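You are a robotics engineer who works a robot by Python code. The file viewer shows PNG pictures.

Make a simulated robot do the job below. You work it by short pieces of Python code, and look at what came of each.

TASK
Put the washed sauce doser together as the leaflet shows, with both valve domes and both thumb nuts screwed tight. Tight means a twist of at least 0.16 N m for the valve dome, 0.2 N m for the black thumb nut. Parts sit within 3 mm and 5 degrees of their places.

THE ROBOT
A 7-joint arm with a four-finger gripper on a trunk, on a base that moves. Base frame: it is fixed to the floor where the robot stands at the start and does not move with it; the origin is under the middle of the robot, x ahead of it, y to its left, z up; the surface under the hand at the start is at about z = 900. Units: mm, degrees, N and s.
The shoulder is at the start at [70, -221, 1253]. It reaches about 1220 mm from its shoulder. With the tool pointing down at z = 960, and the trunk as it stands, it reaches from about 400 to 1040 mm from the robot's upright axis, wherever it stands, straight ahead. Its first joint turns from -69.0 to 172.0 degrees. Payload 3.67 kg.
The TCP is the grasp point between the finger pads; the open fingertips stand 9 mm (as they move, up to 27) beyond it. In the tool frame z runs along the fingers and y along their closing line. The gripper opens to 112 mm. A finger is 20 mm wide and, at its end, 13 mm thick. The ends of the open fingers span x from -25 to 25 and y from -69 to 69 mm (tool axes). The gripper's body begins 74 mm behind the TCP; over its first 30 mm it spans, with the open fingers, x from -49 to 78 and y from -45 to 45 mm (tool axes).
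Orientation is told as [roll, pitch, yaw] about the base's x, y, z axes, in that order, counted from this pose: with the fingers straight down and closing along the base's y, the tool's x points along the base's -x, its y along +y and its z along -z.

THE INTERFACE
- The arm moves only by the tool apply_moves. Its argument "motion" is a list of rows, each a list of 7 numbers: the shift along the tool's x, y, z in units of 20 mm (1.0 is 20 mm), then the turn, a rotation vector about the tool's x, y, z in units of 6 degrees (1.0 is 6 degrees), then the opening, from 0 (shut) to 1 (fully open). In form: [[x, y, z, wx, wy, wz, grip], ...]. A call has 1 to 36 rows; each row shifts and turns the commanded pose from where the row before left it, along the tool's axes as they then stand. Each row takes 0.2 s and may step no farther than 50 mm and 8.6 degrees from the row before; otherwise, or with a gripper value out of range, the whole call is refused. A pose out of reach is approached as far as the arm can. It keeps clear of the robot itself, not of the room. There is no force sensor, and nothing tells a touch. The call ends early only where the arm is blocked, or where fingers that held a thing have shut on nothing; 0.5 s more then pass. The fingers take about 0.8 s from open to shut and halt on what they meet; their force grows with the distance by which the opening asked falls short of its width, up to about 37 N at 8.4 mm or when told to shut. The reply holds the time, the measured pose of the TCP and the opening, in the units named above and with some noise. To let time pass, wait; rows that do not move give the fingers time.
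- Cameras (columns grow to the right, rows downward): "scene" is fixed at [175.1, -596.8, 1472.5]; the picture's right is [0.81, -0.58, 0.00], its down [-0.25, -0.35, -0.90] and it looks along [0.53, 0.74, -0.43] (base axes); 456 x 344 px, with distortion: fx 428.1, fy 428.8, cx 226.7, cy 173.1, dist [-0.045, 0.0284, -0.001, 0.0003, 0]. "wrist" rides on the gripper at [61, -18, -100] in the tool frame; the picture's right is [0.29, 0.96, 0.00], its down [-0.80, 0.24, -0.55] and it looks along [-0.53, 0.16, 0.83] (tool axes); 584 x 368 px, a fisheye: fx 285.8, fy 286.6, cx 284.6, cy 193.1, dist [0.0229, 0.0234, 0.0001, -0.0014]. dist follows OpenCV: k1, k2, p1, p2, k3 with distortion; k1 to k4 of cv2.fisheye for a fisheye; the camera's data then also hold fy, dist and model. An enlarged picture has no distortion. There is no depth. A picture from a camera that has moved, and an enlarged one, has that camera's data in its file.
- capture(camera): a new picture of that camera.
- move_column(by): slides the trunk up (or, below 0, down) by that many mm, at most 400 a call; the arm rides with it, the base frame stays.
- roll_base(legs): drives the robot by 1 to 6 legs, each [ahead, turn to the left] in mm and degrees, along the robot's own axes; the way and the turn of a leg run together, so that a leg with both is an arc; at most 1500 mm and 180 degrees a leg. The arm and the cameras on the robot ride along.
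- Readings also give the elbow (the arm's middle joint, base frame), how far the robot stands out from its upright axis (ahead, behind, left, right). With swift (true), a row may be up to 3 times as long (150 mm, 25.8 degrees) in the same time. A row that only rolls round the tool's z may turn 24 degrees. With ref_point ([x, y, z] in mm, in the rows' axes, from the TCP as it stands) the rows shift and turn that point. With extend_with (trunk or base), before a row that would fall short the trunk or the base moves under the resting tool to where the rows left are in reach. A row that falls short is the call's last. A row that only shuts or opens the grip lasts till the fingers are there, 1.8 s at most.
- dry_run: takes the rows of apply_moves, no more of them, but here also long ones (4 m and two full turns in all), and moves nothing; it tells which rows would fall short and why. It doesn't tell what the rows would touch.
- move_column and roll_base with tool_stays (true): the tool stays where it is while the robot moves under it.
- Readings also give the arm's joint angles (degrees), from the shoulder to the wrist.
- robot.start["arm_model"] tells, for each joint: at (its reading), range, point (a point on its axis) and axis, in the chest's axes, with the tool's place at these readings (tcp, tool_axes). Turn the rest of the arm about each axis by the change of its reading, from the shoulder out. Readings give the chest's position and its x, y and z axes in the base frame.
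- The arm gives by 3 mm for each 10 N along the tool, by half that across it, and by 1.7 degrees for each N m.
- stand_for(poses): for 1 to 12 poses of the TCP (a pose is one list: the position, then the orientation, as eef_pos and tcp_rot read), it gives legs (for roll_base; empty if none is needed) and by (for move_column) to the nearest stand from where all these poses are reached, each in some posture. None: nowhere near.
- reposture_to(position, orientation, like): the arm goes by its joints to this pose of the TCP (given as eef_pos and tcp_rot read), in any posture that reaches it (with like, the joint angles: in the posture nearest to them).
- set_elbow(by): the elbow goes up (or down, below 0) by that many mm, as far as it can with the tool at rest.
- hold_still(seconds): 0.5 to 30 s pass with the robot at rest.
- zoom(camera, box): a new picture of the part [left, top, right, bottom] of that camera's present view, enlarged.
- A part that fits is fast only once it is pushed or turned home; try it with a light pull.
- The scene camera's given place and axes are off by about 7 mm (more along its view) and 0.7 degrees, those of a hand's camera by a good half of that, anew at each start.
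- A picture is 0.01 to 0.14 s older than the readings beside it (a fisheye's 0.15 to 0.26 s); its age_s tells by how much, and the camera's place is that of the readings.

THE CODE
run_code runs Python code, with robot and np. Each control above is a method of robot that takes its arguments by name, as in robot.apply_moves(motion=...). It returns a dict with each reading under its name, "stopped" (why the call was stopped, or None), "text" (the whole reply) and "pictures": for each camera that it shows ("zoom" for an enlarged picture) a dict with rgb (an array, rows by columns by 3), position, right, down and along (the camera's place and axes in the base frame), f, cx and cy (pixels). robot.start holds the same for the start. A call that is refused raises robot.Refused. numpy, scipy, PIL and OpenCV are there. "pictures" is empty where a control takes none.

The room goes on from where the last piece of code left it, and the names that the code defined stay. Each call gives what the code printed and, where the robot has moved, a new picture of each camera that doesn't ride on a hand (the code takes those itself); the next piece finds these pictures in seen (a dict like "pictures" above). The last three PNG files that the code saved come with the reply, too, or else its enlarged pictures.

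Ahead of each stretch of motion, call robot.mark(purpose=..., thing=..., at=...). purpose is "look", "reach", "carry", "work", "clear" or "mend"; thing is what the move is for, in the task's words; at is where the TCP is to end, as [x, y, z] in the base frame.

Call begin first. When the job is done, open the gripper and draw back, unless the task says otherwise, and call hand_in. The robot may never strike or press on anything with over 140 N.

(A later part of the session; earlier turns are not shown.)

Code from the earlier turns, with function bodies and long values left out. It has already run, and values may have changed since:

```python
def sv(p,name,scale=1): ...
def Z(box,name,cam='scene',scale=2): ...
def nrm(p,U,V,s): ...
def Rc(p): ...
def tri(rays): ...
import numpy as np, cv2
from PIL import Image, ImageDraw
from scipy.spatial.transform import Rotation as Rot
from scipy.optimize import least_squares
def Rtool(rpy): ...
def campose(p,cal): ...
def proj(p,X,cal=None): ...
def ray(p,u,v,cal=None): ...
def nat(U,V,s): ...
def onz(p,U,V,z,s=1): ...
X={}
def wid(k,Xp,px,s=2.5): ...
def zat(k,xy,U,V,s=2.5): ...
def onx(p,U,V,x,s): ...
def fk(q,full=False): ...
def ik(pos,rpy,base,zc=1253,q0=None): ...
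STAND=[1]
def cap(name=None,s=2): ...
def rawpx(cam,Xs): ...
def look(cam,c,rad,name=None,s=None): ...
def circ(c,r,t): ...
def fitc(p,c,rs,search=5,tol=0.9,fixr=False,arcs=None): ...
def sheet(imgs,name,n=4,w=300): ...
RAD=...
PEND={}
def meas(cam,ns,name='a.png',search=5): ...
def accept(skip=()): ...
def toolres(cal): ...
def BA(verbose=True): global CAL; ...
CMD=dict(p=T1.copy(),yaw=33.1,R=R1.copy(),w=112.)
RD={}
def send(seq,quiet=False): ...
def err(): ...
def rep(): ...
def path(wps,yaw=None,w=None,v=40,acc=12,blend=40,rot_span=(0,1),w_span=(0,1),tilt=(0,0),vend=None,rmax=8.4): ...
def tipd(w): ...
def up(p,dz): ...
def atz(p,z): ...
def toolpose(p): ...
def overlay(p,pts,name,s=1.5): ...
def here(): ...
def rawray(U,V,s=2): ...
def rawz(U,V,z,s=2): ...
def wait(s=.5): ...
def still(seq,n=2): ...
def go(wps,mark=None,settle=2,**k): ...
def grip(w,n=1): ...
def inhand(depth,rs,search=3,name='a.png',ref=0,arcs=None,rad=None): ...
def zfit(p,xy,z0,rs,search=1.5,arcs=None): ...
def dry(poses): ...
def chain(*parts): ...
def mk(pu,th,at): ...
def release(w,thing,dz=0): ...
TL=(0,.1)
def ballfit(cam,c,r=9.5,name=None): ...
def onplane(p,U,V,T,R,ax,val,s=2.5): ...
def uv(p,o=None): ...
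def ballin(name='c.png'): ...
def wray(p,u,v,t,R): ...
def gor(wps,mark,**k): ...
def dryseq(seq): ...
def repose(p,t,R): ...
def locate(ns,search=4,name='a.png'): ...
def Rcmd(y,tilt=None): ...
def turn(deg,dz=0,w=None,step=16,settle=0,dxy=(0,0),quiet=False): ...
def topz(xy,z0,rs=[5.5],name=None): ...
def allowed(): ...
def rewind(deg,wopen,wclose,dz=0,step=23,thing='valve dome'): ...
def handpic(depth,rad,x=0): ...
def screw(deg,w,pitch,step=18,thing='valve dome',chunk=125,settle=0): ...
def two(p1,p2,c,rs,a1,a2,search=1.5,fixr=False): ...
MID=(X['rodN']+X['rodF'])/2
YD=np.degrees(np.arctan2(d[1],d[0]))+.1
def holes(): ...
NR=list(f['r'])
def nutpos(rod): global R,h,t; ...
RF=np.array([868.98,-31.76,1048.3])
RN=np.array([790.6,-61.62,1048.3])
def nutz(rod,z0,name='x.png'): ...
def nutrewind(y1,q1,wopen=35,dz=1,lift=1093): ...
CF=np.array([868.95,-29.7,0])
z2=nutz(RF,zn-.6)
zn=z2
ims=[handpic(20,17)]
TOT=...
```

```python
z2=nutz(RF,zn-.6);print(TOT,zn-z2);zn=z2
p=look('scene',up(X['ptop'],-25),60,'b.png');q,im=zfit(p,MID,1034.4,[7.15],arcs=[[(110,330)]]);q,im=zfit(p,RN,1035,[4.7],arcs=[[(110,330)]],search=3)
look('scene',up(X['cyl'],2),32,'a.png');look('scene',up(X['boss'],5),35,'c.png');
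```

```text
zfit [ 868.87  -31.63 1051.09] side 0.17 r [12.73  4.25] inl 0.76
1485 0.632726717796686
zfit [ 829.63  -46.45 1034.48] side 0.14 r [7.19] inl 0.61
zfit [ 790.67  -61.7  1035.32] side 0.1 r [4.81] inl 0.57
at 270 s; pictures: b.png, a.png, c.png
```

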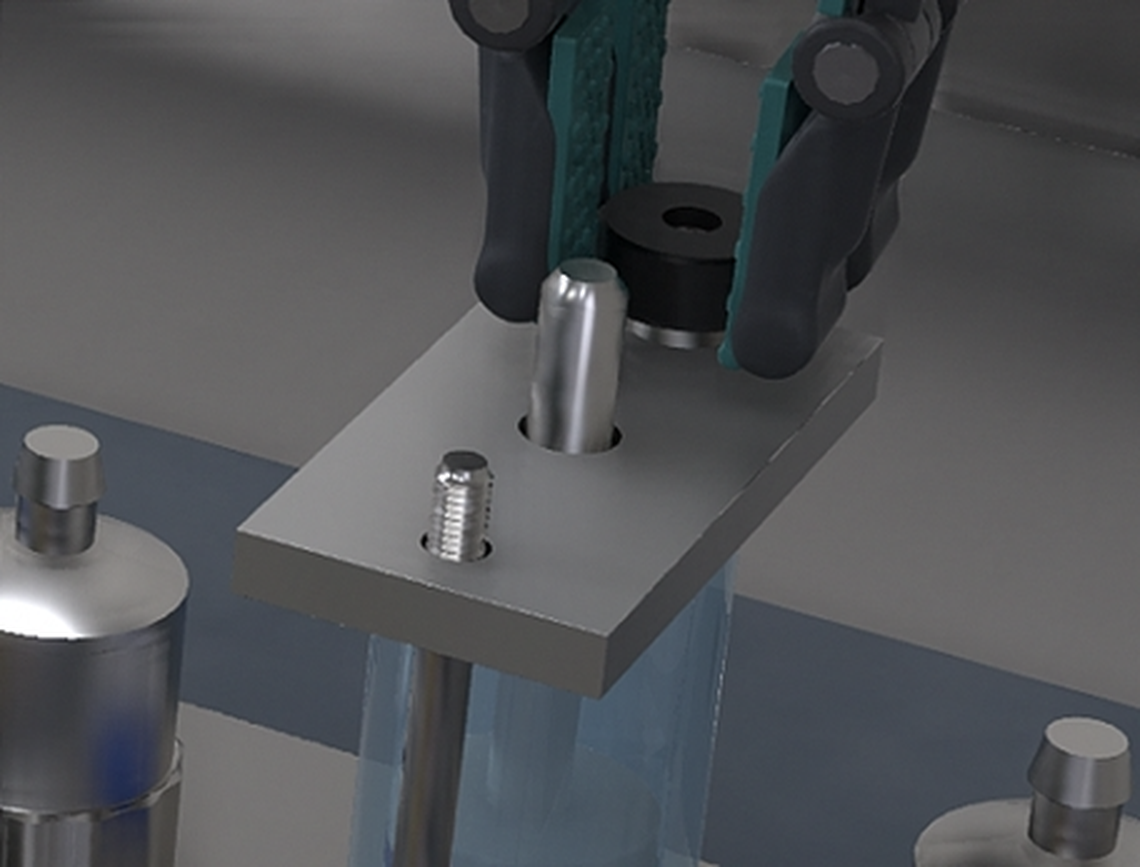

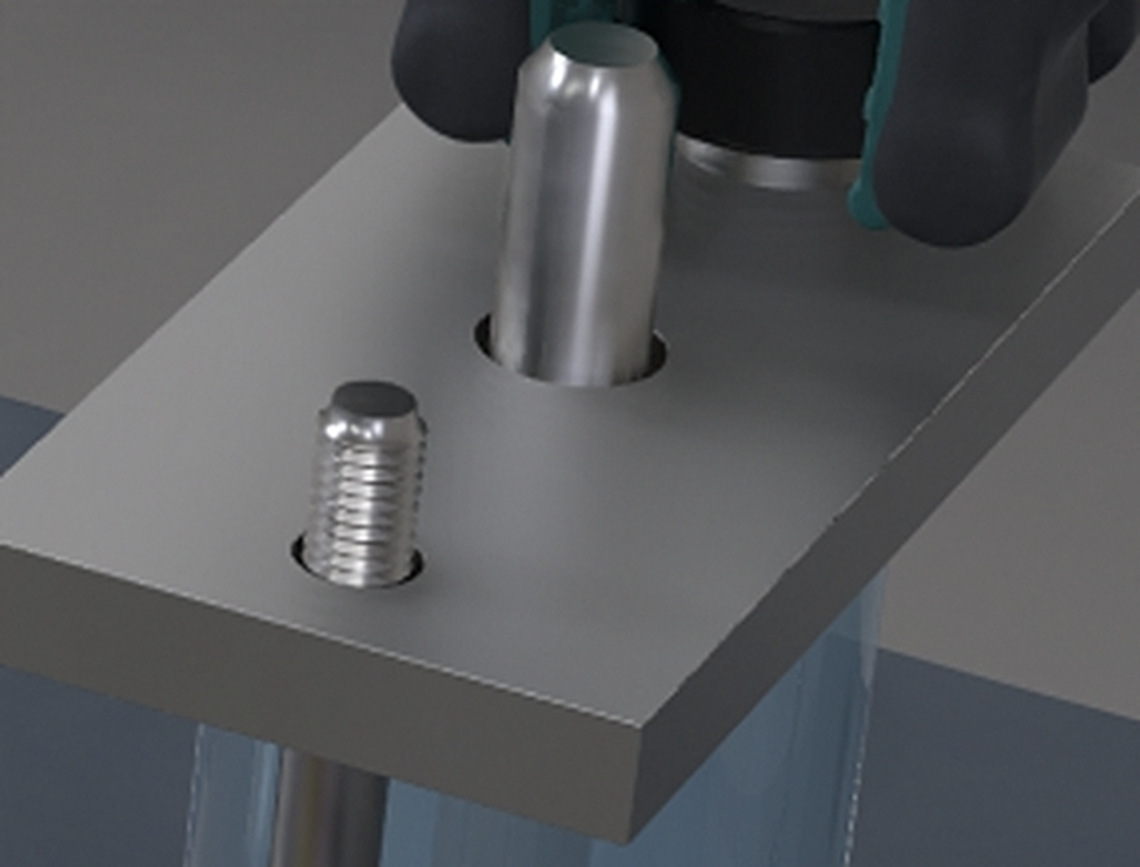

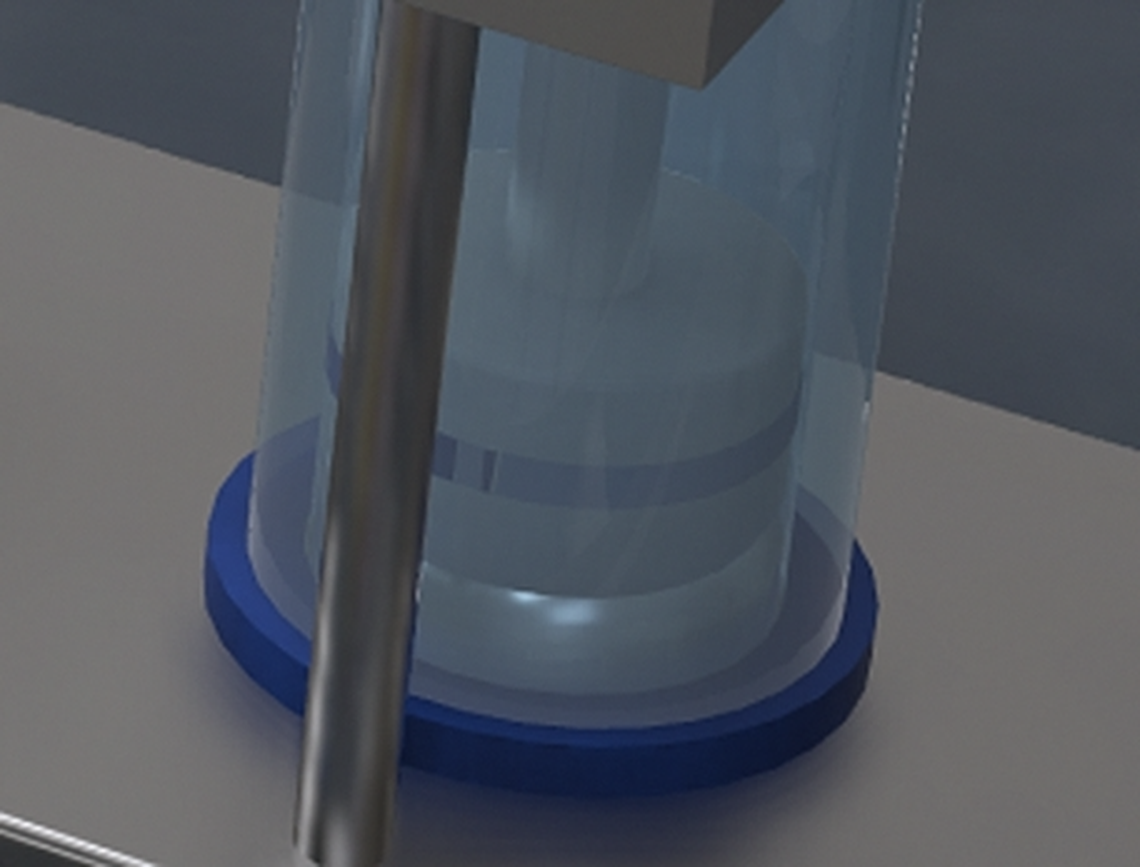

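```python
mk('work','thumb nut',CMD['p']);turn(-30,dz=.1,step=12)
release(35,'thumb nut')
tg=atz(X['nutA'],962)-[.5,-2,-.3]
wp=[atz(CMD['p'],1135),atz(tg,1110),tg];kw=dict(w=40,yaw=40,w_span=(.3,.7),rot_span=(.1,.95),blend=35,tilt=TL,vend=8,acc=10)
d=dryseq(path(wp,**kw));print(d);assert 'every row' in d
go(wp,('reach','thumb nut'),**kw)
h=inhand(962-925.7,NR,name='c.png',rad=20);print(X['nutA'])
p=look('scene',up(X['ptop'],-25),60,'b.png');q,im=zfit(p,MID,1034.4,[7.15],arcs=[[(110,330)]]);q,im=zfit(p,RN,1034.5,[4.7],arcs=[[(110,330)]],search=2)
meas('scene',['ptop','rodN','domeL','domeR'],'a.png',2);PEND.clear();znF=nutz(RF,1051.2,'a.png')
```

```text
t 271.3 pos [869.9, -31.6, 1068.2] rot [0.1, 0.0, -124.6] w 24.1 | err [ 0.95 -1.9  -0.79] [-0.06 -0.18 -0.42] j [151.  11. -23. 119.   4. -31. 129.]
t 271.8 pos [869.7, -31.1, 1069.3] rot [0.1, 0.0, -124.5] w 34.8 | err [ 0.75 -1.4   0.31] [-0.06 -0.18 -0.32] j [151.  11. -23. 119.   4. -31. 129.]
every row is in reach
t 277.9 pos [875.3, 305.7, 960.8] rot [-0.1, 0.2, 39.7] w 37.9 | err [ 2.42 -0.43 -1.5 ] [-0.21 -0.01 -0.3 ] j [126.  18.  23.  98. -46. -42.  31.]
in hand: at given depth [ 0.47  1.69 36.3 ] r [12.8   4.32] inl 0.82 | by size [ 0.93  1.54 35.35]
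[873.38 304.13 925.77]
zfit [ 829.68  -46.5  1034.12] side 0.06 r [7.16] inl 0.72
zfit [ 790.68  -61.71 1034.26] side 0.12 r [4.83] inl 0.88
ptop [ 828.7   -47.17 1060.5 ] d [-0.05  0.08] r [4.] rms 0.08 inl 0.67
rodN [ 790.64  -61.79 1048.25] d [ 0.26 -0.36] r [2.81] rms 0.07 inl 0.45
domeL [ 801.68   25.82 1009.75] d [-0.01  0.37] r [5.49] rms 0.06 inl 0.96
domeR [ 857.98 -119.27 1009.56] d [0.29 0.28] r [5.5] rms 0.06 inl 0.97
zfit [ 868.88  -31.63 1051.22] side 0.16 r [12.7   4.24] inl 0.94
at 278 s; pictures: scene, c.png, b.png, a.png
```

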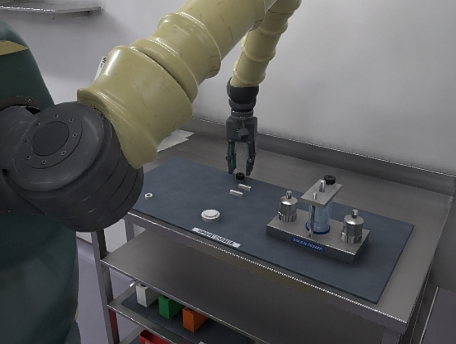

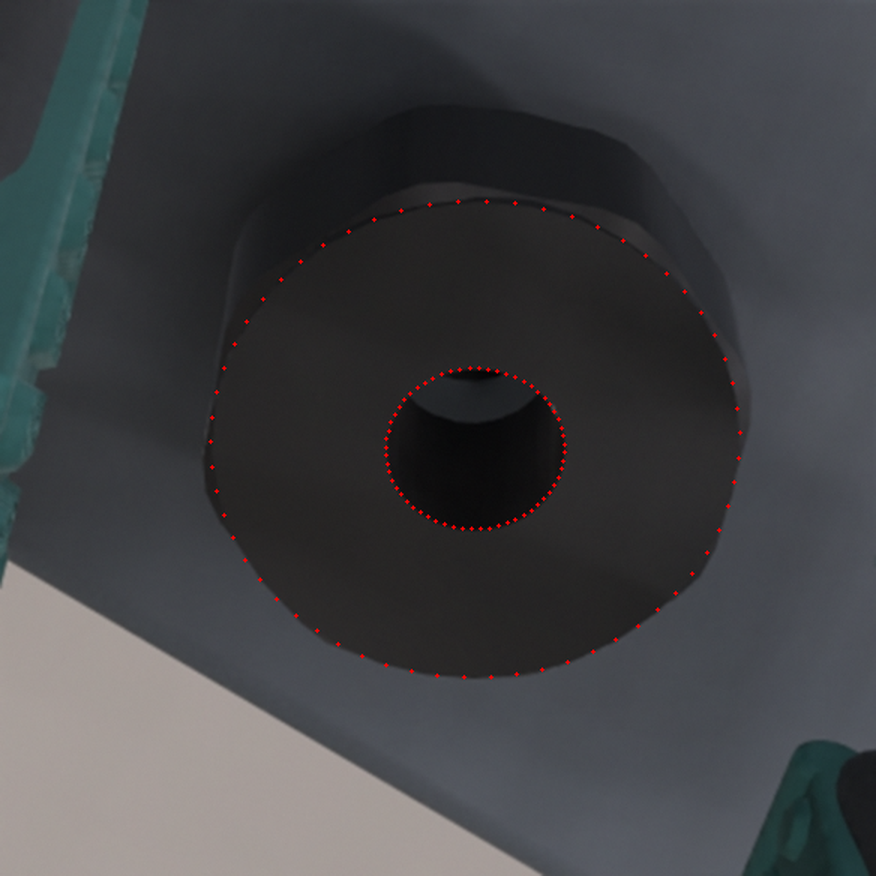

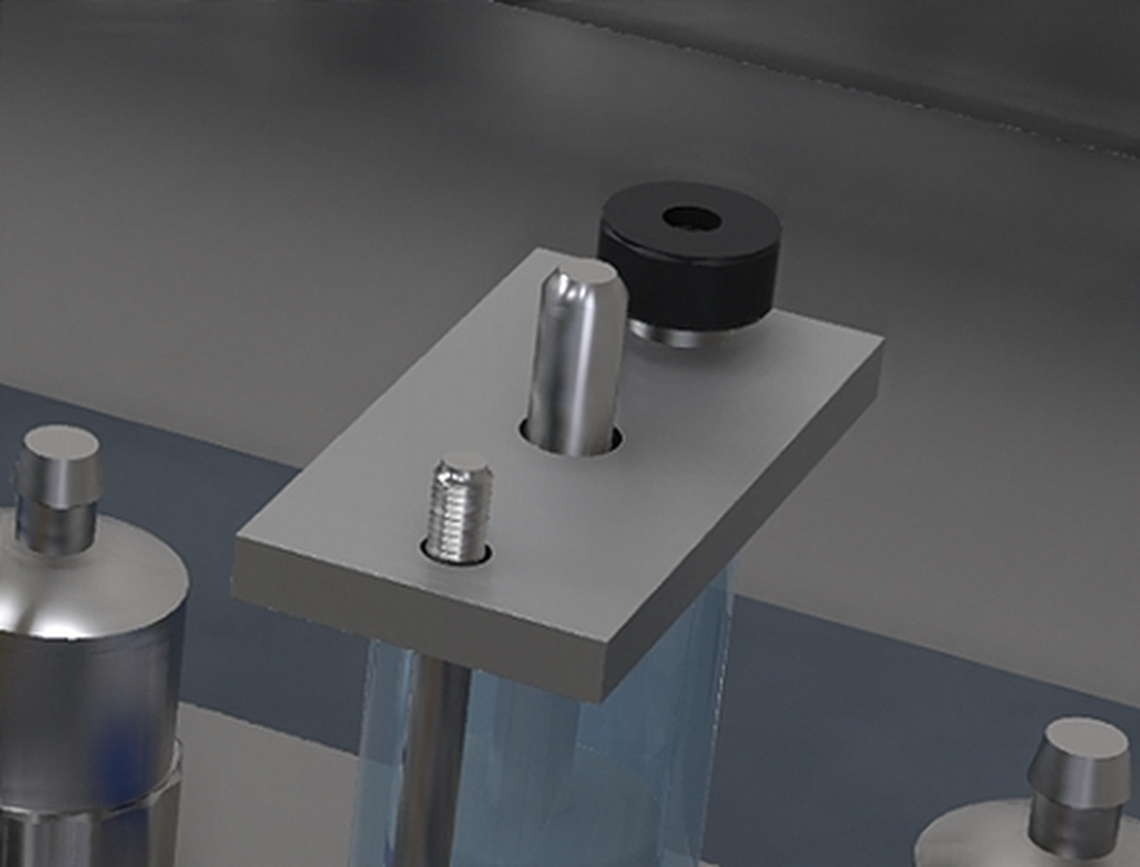

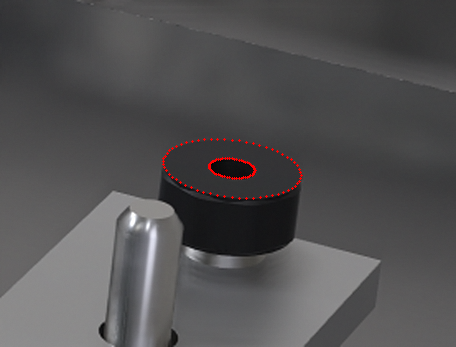

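```python
for n in ['rodN','rodF','domeR','domeL']: X[n]=X[n]+[0,.15,0]
X['ptop']=np.array([828.72,-47.15,1060.5]);RN=np.array([790.5,-61.55,1048.3]);RF=np.array([868.9,-31.62,1048.3])
X['nutF']=atz(RF,1051.25);RAD['nutF']=[12.7,4.28];NL=['rodN','nutF','ptop','domeR','domeL','ring2']
go([CMD['p']+CMD['R']@[.8,1.5,35.6-17.8]],('reach','thumb nut'),tilt=(.1,.05),acc=4,v=8,settle=0)
grip(16,1);assert 22<RD['grip_width']<26
h=inhand(17.8,NR,name='c.png',rad=18)
Rn=Rcmd(YD+185)
tg=atz(RN,1048.3+5)-Rn@(h+[0,0,17])-[-.8,-2.2,-.5]
wp=[atz(CMD['p'],1135),atz(tg,1135),tg];kw=dict(yaw=YD+185,rot_span=(.06,.9),blend=45,tilt=TL,vend=6,acc=10)
d=dryseq(path(wp,**kw));print(d);assert 'every row' in d
go(wp,('carry','thumb nut'),settle=3,**kw);print(allowed(),RD['elbow'])
c,cs=nutpos(RN);print(RN-up(c,-17));zn=nutz(RN,c[2])
p=look('scene',up(RN,8),35,'b.png');
```

```text
t 279.2 pos [873.1, 306.6, 942.9] rot [-0.1, 0.2, 39.7] w 37.9 | err [ 1.83 -0.17 -1.6 ] [-0.31  0.04 -0.3 ] j [125.  18.  23.  98. -47. -41.  32.]
t 280.4 pos [873.0, 306.8, 942.5] rot [-0.1, 0.2, 39.7] w 24.6 | err [ 1.73  0.03 -2.  ] [-0.31  0.04 -0.3 ] j [125.  18.  23.  98. -47. -41.  32.]
in hand: at given depth [ 0.11  0.02 17.8 ] r [12.67  4.28] inl 0.67 | by size [-0.1   0.09 18.18]
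every row is in reach
t 286.9 pos [791.7, -60.4, 1088.6] rot [-0.2, 0.0, -154.4] w 24.6 | err [ 0.28 -1.17 -0.38] [ 0.18 -0.01 -0.22] j [ 148.   86.   37.  129.  -84.  -92. -131.]
[300.0, -40.0] [630.2, -513.1, 1287.9]
located [ 790.28  -61.17 1088.47] [  -0.16    0.15 -154.31] corr [-0.43 -0.78  0.12  0.03 -0.22 -0.02] vs cmd [-1.14 -1.95 -0.51] [ 0.21 -0.16 -0.13] vs read [-1.42 -0.77 -0.13] ['ptop', 'domeR', 'domeL'] max res 0.08
in hand: at given depth [ 0.2  -0.03 17.8 ] r [12.67  4.31] inl 0.55 | by size [-0.05  0.05 18.25]
wrist [ 790.27  -61.17 1070.21] scene [ 789.77  -59.85 1070.21] [12.69  4.19] 0.35
[ 0.23 -0.38 -4.91]
zfit [ 789.13  -59.98 1070.79] side 2.09 r [12.43  4.49] inl 0.35
at 287 s; pictures: scene, c.png, x.png, b.png
```

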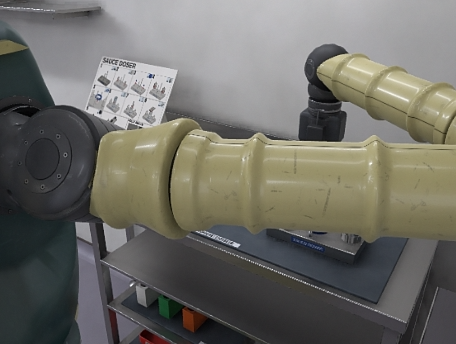

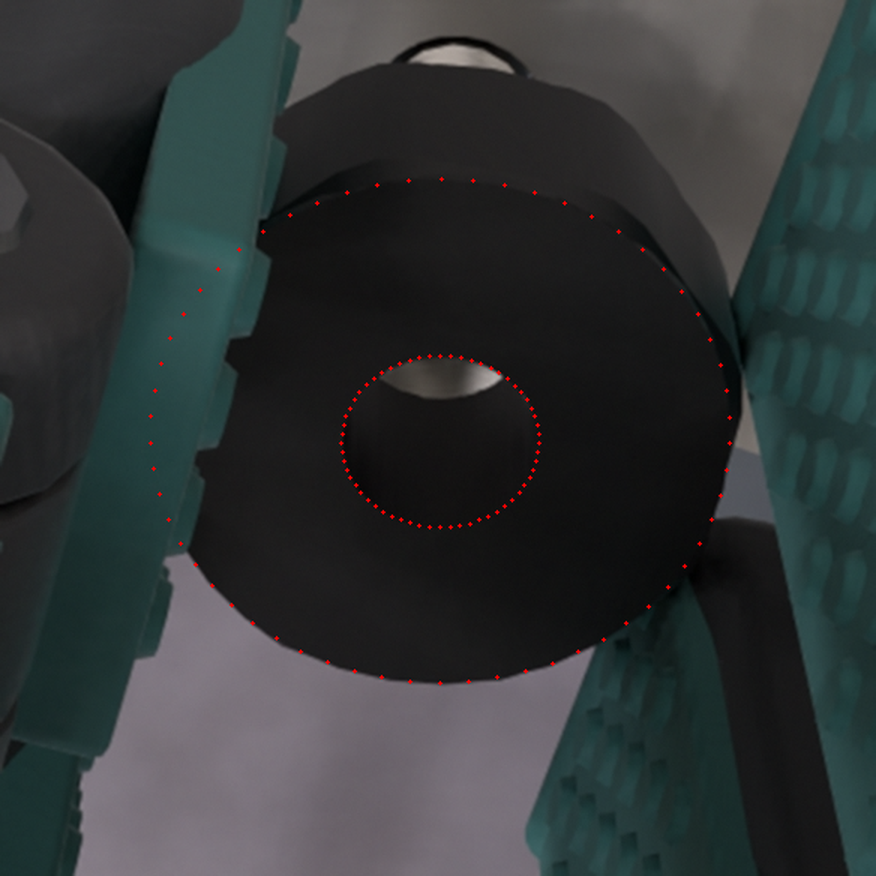

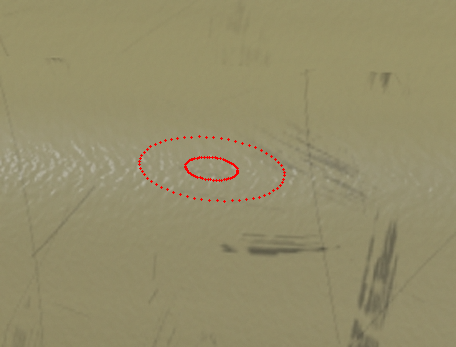

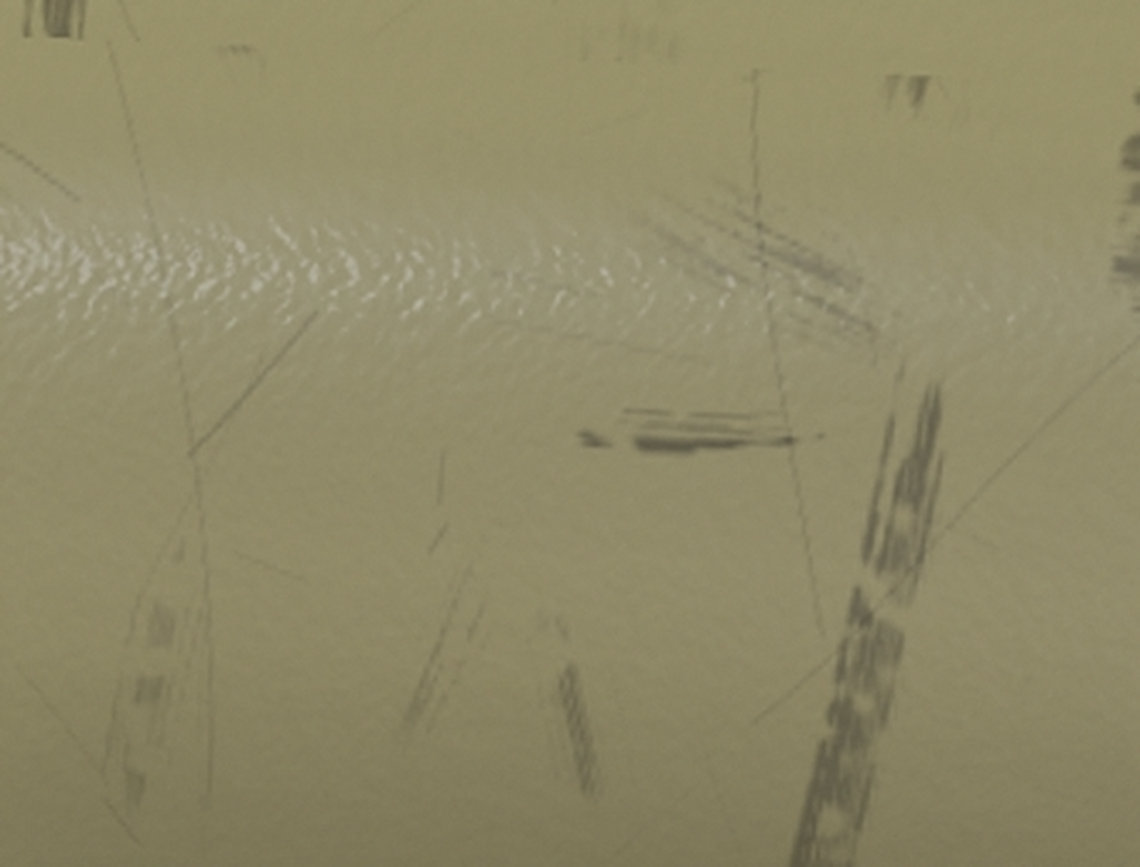

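```python
print(robot.dry_run(motion=[[0,0,.7,0,0,0,16/112]]+[[0,0,0,0,0,375/21/6,16/112]]*21)['text']);print(RD['text'])
```

```text
would fall short: row 19, 20 (row 19: joint 1, 7 at its end (1 is at the shoulder); short by 0.0 mm and 18.0 degrees; another posture of the arm reaches the last pose; with extend_with the robot looks for a place from which the rows are in reach)
time: 286.9
eef_pos: [791.7, -60.4, 1088.6]
tcp_rot: [-0.2, 0.0, -154.4]
grip_width: 24.6
joint angles: [148.5, 86.0, 37.1, 129.4, -83.7, -92.0, -130.7]
elbow: [630.2, -513.1, 1287.9]
joints allow a turn about the tool's z of: [300.0, -40.0]
trunk travel left (down, up): [-701.0, 139.0]
robot x, y, heading: [125.7, 33.8, 33.1]
stands out: [597.0, 280.0, 300.0, 825.0]
chest position: [123.1, 35.4, 1253.6]
chest axes: [[0.8373, 0.5467, -0.0002], [-0.5467, 0.8373, 0.0007], [0.0006, -0.0005, 1.0]]
at 287 s; pictures: scene
```

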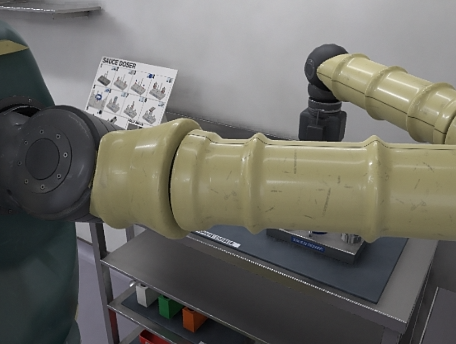

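```python
def selfmo(pos,yaw,zc):
    Rb=Rot.from_euler('z',33.14,degrees=True).as_matrix();pc=Rb.T@(np.array(pos)-[123.1,35.4,zc]);Rt=Rb.T@Rtool([0,0,yaw]);q=np.array(RD['joint angles'])
    for j2 in range(86,-16,-10):
        def r(q):
            p,R=fk(q);return np.r_[p-pc,np.degrees(Rot.from_matrix(R@Rt.T).as_rotvec())*5,(q[1]-j2)*5]
        q=least_squares(r,q).x;print(np.round(q),round(fk(q,True)[2][3][2]+zc))
selfmo(atz(RN,1074),205.6,1253.3)
```

```text
[ 152.   86.   32.  130.  -85.  -91. -131.] 1288
[ 173.   76.    5.  130.  -81.  -79. -132.] 1377
[ 174.   66.   -1.  130.  -76.  -69. -134.] 1459
[ 173.   56.   -6.  130.  -70.  -59. -138.] 1534
[ 170.   46.  -10.  130.  -63.  -49. -143.] 1599
[ 168.   36.  -14.  130.  -53.  -40. -152.] 1652
[ 164.   26.  -18.  130.  -37.  -32. -165.] 1689
[ 160.   16.  -23.  130.  -14.  -27. -186.] 1709
[ 155.    6.  -28.  130.   14.  -27. -213.] 1709
[ 149.   -4.  -34.  130.   39.  -32. -236.] 1686
[ 141.  -14.  -43.  130.   56.  -43. -251.] 1636
at 287 s; pictures: none, as the robot has not moved
```

```python
selfmo(atz(RN,1074),205.6,1343.3)
mk('carry','thumb nut',CMD['p'])
r=robot.move_column(by=90,tool_stays=True);STAND[0]+=1;RD.clear();RD.update(r);print(r['stopped']);rep();print(RD['elbow'],allowed())
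r=robot.set_elbow(by=float(1630-RD['elbow'][2]));STAND[0]+=1;RD.clear();RD.update(r);print(r['stopped']);rep();print(RD['text'])
```

```text
[ 139.   86.   33.  130.  -93.  -82. -130.] 1366
[ 161.   76.    5.  130.  -89.  -71. -130.] 1454
[ 162.   66.   -1.  130.  -84.  -60. -131.] 1533
[ 161.   56.   -6.  130.  -79.  -49. -133.] 1603
[ 158.   46.  -10.  130.  -72.  -39. -137.] 1662
[ 156.   36.  -14.  130.  -61.  -29. -144.] 1708
[ 152.   26.  -18.  130.  -42.  -20. -161.] 1737
[ 148.   16.  -23.  130.   -3.  -15. -196.] 1749
[ 144.    6.  -28.  130.   38.  -19. -235.] 1739
[ 138.   -4.  -34.  130.   61.  -29. -255.] 1707
[ 130.  -14.  -43.  130.   74.  -42. -264.] 1648
None
t 288.9 pos [790.2, -60.5, 1087.0] rot [-0.1, 0.0, -154.4] w 24.6 | err [-1.22 -1.27 -1.98] [ 0.09 -0.06 -0.22] j [ 144.   86.   30.  130.  -91.  -83. -130.]
[634.8, -509.5, 1369.2] None
None
t 291.6 pos [791.7, -58.1, 1088.7] rot [0.0, -0.1, -154.3] w 24.6 | err [ 0.28  1.13 -0.28] [-0.04 -0.01 -0.12] j [ 162.   53.   -7.  130.  -75.  -47. -135.]
time: 291.6
eef_pos: [791.7, -58.1, 1088.7]
tcp_rot: [0.0, -0.1, -154.3]
grip_width: 24.6
joint angles: [161.8, 52.7, -7.1, 129.6, -75.3, -47.3, -134.8]
elbow: [638.2, -388.2, 1629.6]
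trunk travel left (down, up): [-791.0, 49.0]
robot x, y, heading: [125.7, 33.8, 33.1]
stands out: [597.0, 280.0, 300.0, 735.0]
chest position: [121.8, 37.5, 1343.3]
chest axes: [[0.8374, 0.5466, -0.0004], [-0.5466, 0.8374, -0.0004], [0.0001, 0.0006, 1.0]]
at 292 s; pictures: scene
```

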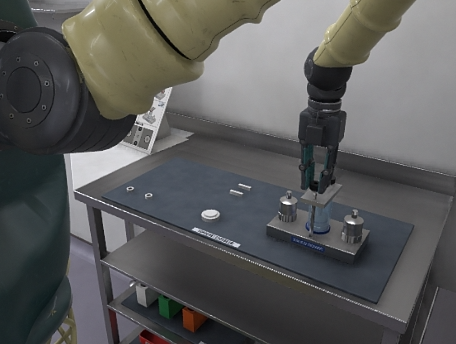

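```python
print(robot.dry_run(motion=[[0,0,.7,0,0,0,16/112]]+[[0,0,0,0,0,385/21/6,16/112]]*21)['text'])
c,cs=nutpos(RN);print(RN-up(c,-17));zn=nutz(RN,c[2])
p=look('scene',up(RN,8),35,'b.png');
```

```text
every row is in reach
located [ 790.42  -61.11 1088.  ] [  -0.05    0.12 -154.35] corr [ 0.65 -0.72 -1.85  0.07 -0.24  0.02] vs cmd [-1.   -1.89 -0.98] [ 0.1  -0.19 -0.17] vs read [-1.28 -3.01 -0.7 ] ['ptop', 'domeR', 'domeL'] max res 0.08
in hand: at given depth [ 0.24 -0.03 17.8 ] r [12.67  4.31] inl 0.60 | by size [ 0.03  0.04 18.18]
wrist [ 790.49  -61.1  1069.82] scene [ 791.53  -59.83 1069.82] [12.7   4.24] 0.76
[ 0.01 -0.45 -4.52]
zfit [ 790.09  -61.08 1070.75] side 0.62 r [12.69  4.23] inl 0.75
at 292 s; pictures: scene, c.png, x.png, b.png
```

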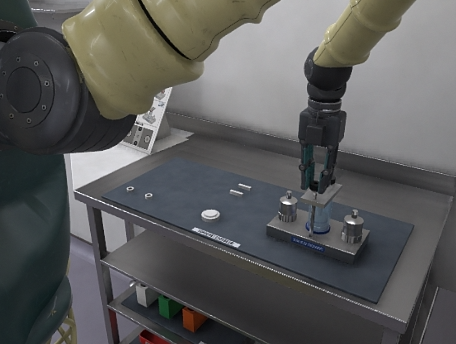

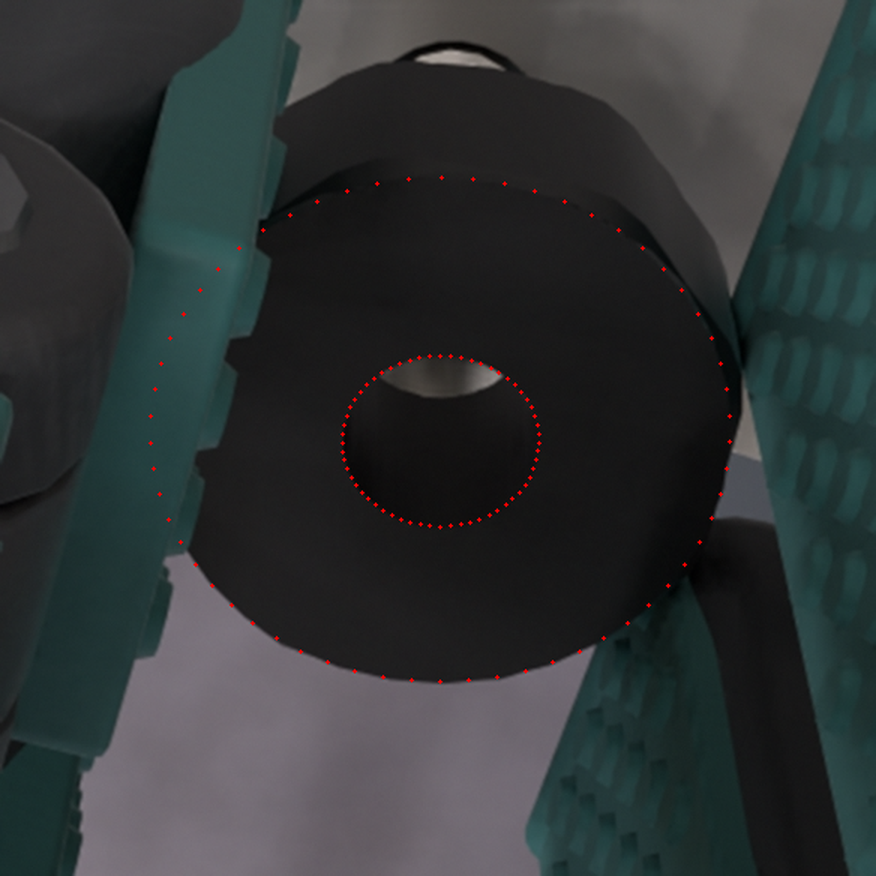

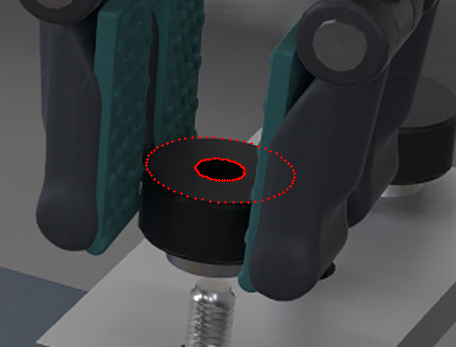

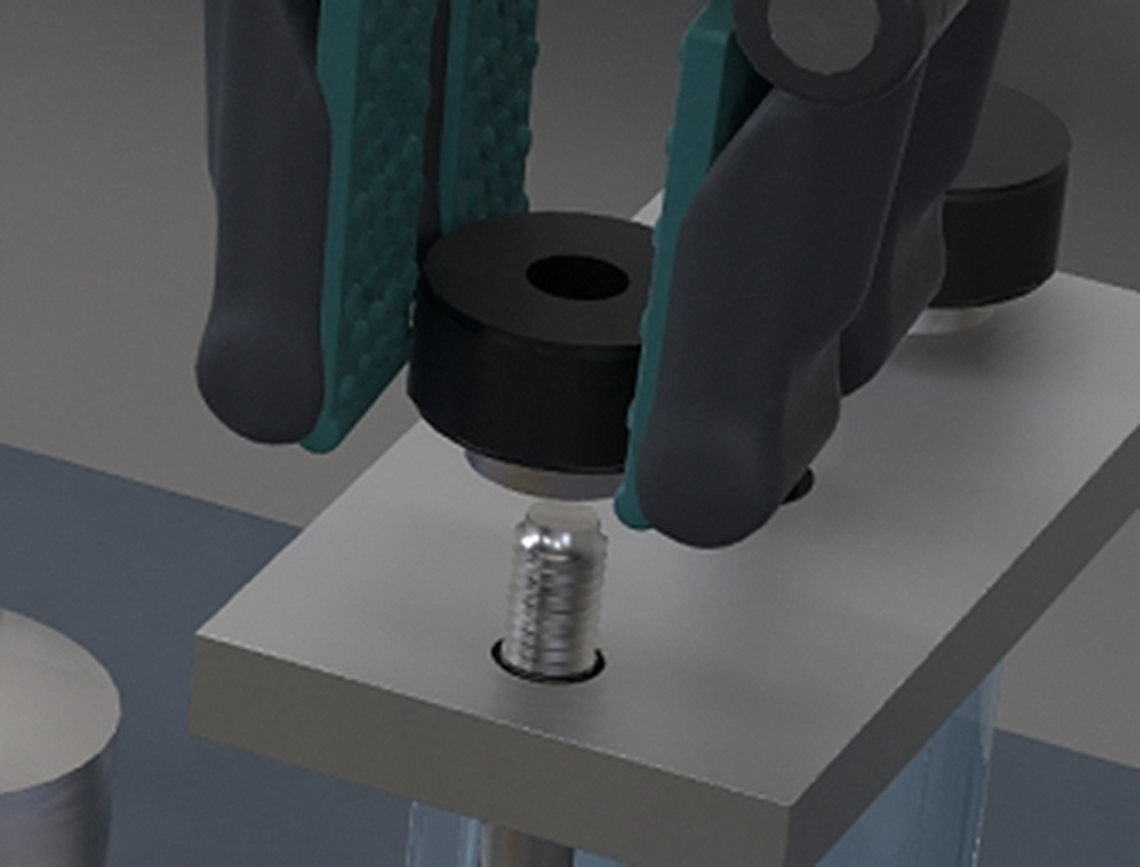

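```python
a=CMD['p']+[.25,-.55,-2]
go([a,up(a,-7.5)],('carry','thumb nut'),tilt=TL,acc=2,v=2.5,blend=.5,settle=0)
zn=nutz(RN,1061.2)
if zn<1062.5:
    go([up(CMD['p'],1056.2-zn-2.2)],('carry','thumb nut'),tilt=TL,acc=3,v=2.5,settle=2)
    zn=nutz(RN,1056.2)
c,cs=nutpos(RN)
p=look('scene',up(RN,0),35,'b.png');
```

```text
t 293.0 pos [792.0, -61.8, 1078.8] rot [-0.1, 0.0, -154.4] w 24.6 | err [ 0.33 -2.02 -0.68] [ 0.09 -0.06 -0.22] j [ 161.   53.   -7.  129.  -76.  -46. -134.]
zfit [ 790.83  -61.93 1061.55] side 0.51 r [12.69  4.22] inl 0.75
t 294.2 pos [790.7, -62.7, 1074.6] rot [-0.1, -0.1, -154.4] w 24.6 | err [-0.97 -2.92  2.67] [ 0.05  0.03 -0.22] j [ 160.   53.   -7.  129.  -77.  -46. -134.]
zfit [ 790.65  -61.72 1056.18] side 0.22 r [12.71  4.23] inl 0.77
located [ 790.52  -61.96 1074.5 ] [  -0.14    0.12 -154.33] corr [ 0.09 -1.74  0.    0.06 -0.2   0.07] vs cmd [-1.14 -2.19  2.57] [ 0.17 -0.15 -0.15] vs read [-0.18  0.74 -0.1 ] ['ptop', 'domeR', 'domeL'] max res 0.08
in hand: at given depth [ 0.33 -0.05 17.8 ] r [12.65  4.3 ] inl 0.60 | by size [-0.04  0.06 18.46]
wrist [ 790.53  -61.98 1056.04] scene [ 790.85  -61.53 1056.04] [12.7   4.24] 0.79
at 294 s; pictures: scene, c.png, x.png, b.png
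```

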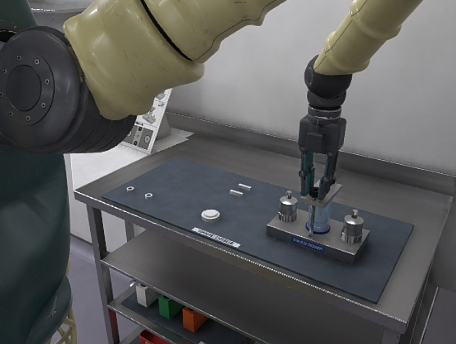

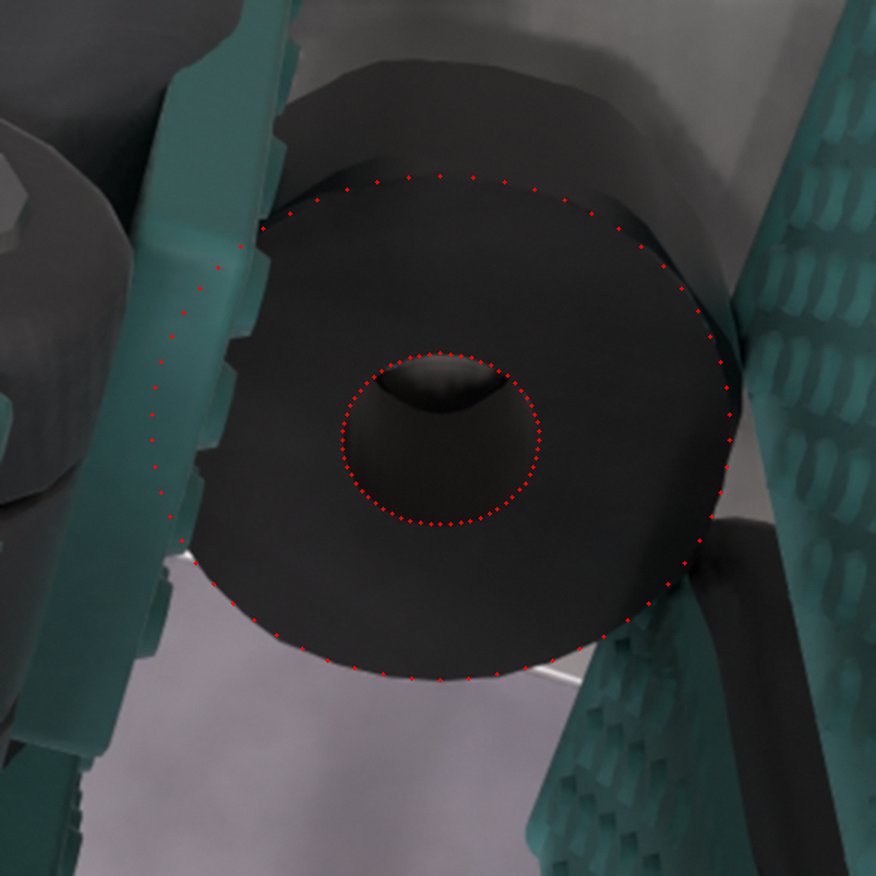

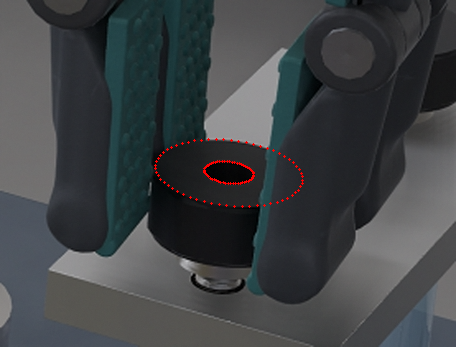

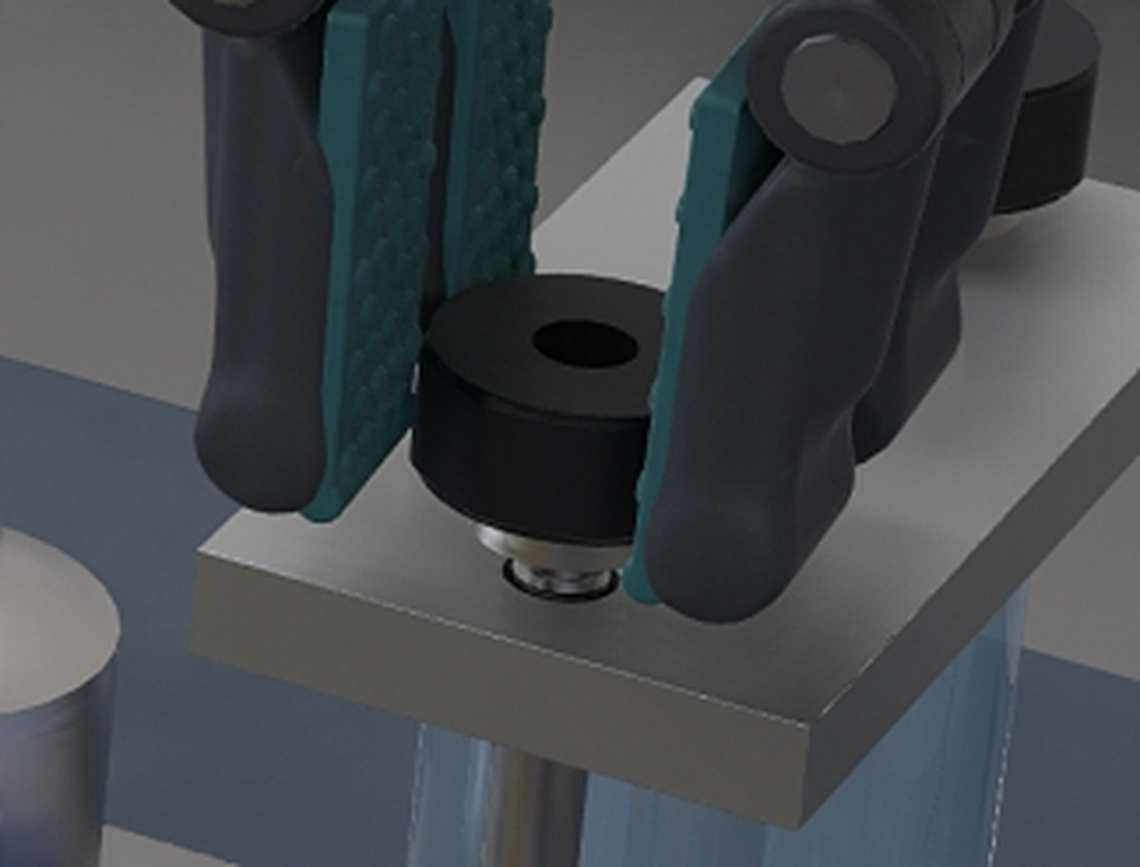

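```python
import inspect
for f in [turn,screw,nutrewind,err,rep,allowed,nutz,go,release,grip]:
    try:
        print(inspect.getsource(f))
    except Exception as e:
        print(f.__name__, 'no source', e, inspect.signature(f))
print(CMD)
rep()
```

```text
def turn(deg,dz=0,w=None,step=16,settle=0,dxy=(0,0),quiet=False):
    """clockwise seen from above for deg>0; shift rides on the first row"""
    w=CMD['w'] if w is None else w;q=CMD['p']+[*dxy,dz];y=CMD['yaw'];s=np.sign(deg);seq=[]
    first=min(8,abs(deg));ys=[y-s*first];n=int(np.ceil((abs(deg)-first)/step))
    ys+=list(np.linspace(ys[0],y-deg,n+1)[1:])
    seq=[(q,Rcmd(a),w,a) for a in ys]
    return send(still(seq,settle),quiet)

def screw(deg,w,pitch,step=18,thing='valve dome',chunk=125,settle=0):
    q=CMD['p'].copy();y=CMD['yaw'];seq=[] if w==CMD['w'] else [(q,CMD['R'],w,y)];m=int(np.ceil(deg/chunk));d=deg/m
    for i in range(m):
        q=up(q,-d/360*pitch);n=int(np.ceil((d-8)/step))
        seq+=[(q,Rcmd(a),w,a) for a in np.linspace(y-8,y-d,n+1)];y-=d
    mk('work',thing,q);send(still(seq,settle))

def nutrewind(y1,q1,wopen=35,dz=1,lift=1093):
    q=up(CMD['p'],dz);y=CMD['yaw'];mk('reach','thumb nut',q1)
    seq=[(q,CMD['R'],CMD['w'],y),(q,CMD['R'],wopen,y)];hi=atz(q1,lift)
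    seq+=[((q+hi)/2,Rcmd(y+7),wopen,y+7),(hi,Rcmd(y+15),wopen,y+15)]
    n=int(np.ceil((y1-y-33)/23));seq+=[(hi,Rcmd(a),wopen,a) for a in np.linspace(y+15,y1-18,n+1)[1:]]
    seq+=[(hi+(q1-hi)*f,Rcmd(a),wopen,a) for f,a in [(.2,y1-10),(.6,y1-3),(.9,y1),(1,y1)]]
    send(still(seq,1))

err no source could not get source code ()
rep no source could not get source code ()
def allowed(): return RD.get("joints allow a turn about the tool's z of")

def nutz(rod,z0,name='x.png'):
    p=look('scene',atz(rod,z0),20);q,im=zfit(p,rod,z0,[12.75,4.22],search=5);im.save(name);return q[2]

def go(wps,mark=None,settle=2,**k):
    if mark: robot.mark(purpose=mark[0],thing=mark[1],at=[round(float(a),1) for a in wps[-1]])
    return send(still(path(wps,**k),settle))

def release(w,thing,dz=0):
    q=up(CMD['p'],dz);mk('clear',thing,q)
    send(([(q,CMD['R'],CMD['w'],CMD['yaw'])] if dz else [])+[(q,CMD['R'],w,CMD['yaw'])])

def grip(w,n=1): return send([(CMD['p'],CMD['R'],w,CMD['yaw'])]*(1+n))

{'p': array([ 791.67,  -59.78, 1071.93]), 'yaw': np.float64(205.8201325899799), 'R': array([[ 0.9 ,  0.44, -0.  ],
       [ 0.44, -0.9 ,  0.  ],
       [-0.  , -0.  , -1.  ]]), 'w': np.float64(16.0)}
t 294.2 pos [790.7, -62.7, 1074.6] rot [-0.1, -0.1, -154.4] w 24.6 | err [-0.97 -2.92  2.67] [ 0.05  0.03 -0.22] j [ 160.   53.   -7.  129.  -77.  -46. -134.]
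at 294 s; pictures: none, as the robot has not moved
```

```python
print(nutz(RN,1056.2,'a.png'))
p=look('scene',atz(MID,1040),70,'b.png')
print(allowed())
r=robot.capture(camera='wrist')
from PIL import Image
Image.fromarray(r['pictures']['wrist']['rgb']).resize((1168,736)).save('c.png')
print(RD['text'] if 'text' in RD else RD)
```

```text
zfit [ 790.64  -61.71 1056.18] side 0.21 r [12.7   4.23] inl 0.78
1056.176303208768
[360.0, -40.0]
time: 294.2
eef_pos: [790.7, -62.7, 1074.6]
tcp_rot: [-0.1, -0.1, -154.4]
grip_width: 24.6
joint angles: [159.8, 52.8, -7.0, 129.4, -76.7, -45.9, -134.0]
elbow: [648.7, -381.9, 1623.5]
joints allow a turn about the tool's z of: [360.0, -40.0]
trunk travel left (down, up): [-791.0, 49.0]
robot x, y, heading: [125.7, 33.8, 33.1]
stands out: [596.0, 280.0, 300.0, 737.0]
chest position: [121.5, 34.7, 1343.5]
chest axes: [[0.8374, 0.5465, 0.0003], [-0.5465, 0.8374, 0.0006], [0.0, -0.0007, 1.0]]
at 294 s; pictures: a.png, b.png, c.png
```

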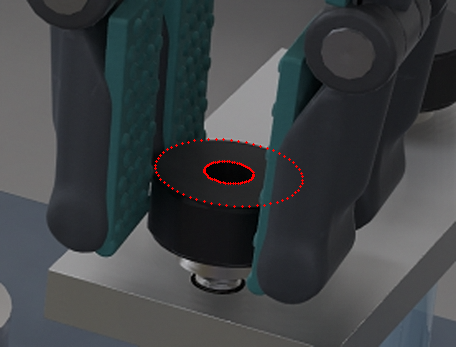

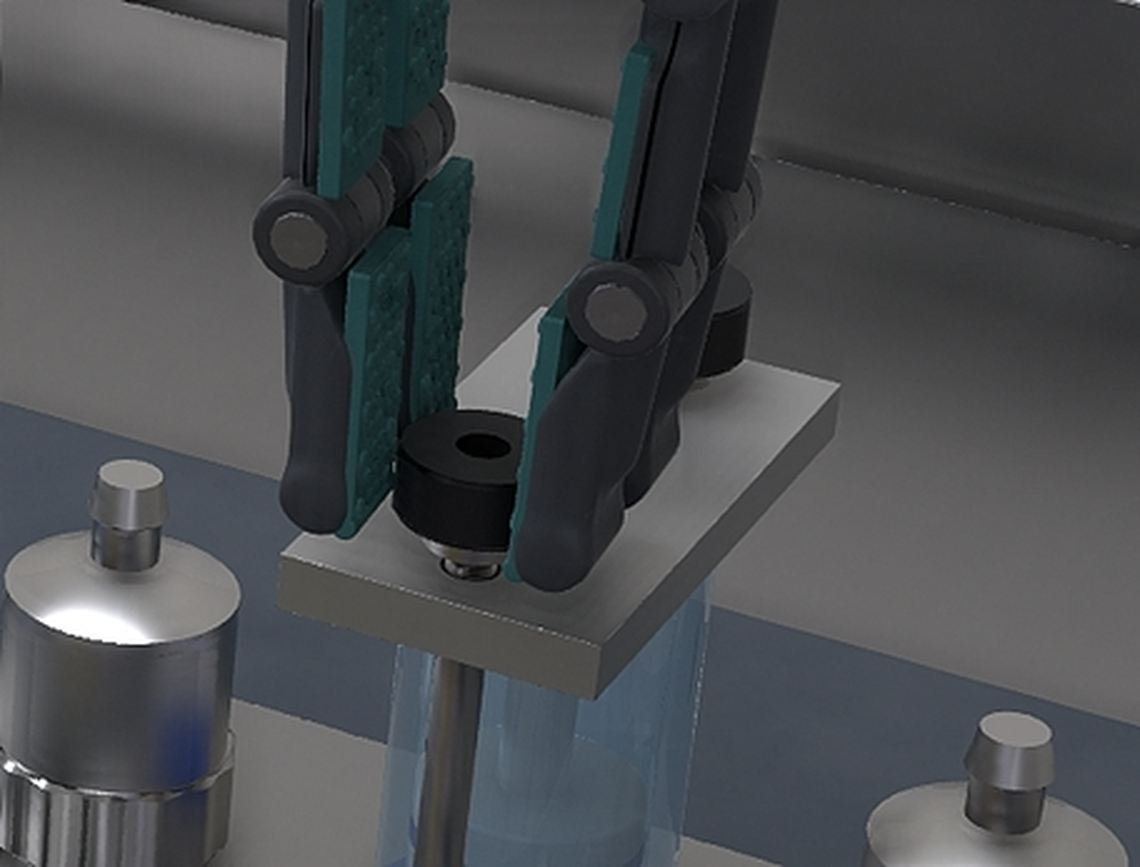

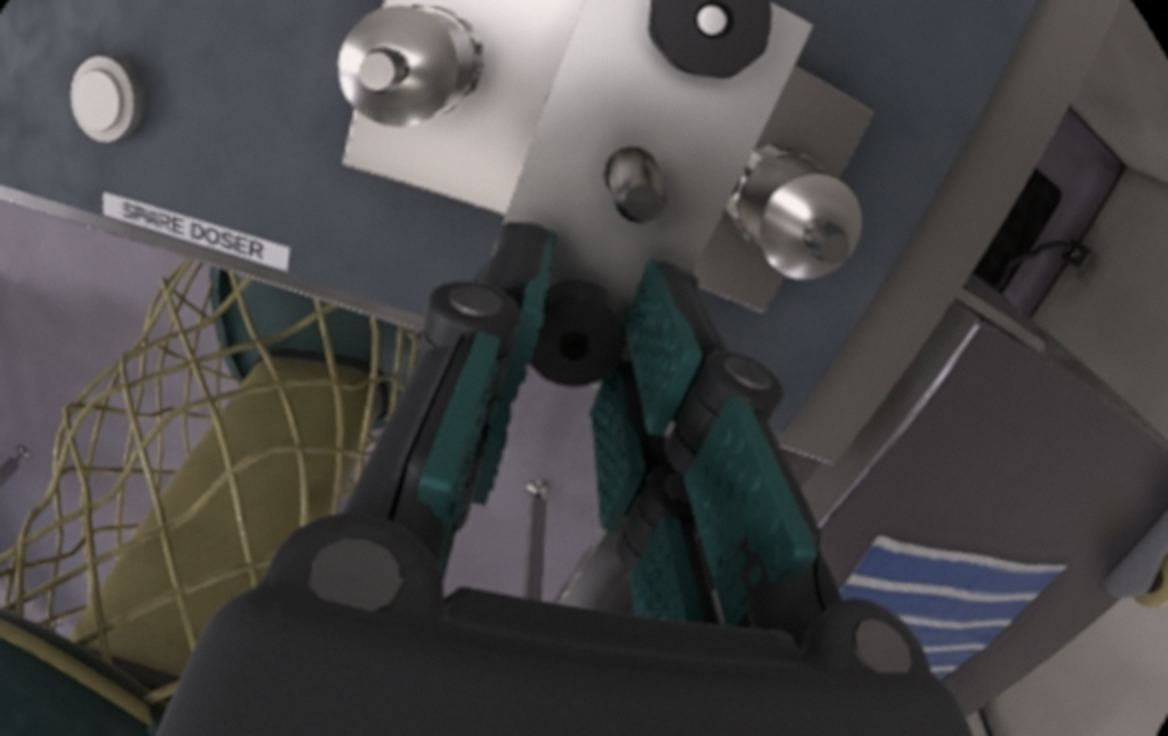

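```python
TOT=0
CN=np.array([791.3,-59.9,0.])
mk('work','thumb nut',up(CMD['p'],1.0))
turn(90,dz=1.0,step=12,w=19,dxy=(-0.2,0))
TOT+=90
rep()
print(nutz(RN,1055.9,'a.png'))
meas('scene',['ptop','domeL','domeR'],'c.png',2);PEND.clear()
p=look('scene',atz(MID,1040),70,'b.png')
print(allowed())
```

```text
t 296.3 pos [790.6, -62.7, 1074.3] rot [-0.1, 0.1, 115.8] w 24.6 | err [-0.87 -2.92  1.37] [-0.05 -0.23 -0.02] j [156.  38. -13. 130. -64. -30. -53.]
t 296.3 pos [790.6, -62.7, 1074.3] rot [-0.1, 0.1, 115.8] w 24.6 | err [-0.87 -2.92  1.37] [-0.05 -0.23 -0.02] j [156.  38. -13. 130. -64. -30. -53.]
zfit [ 790.61  -61.67 1055.89] side 0.16 r [12.52  4.23] inl 0.35
1055.8922164411256
ptop [ 831.57  -46.03 1060.5 ] d [2.85 1.12] r [3.98] rms 0.10 inl 0.28
domeL [ 801.66   25.83 1009.75] d [-0.02  0.22] r [5.48] rms 0.06 inl 0.97
domeR [ 857.98 -119.26 1009.56] d [0.3  0.14] r [5.49] rms 0.05 inl 0.96
[340.0, -130.0]
at 296 s; pictures: scene, a.png, c.png, b.png
```

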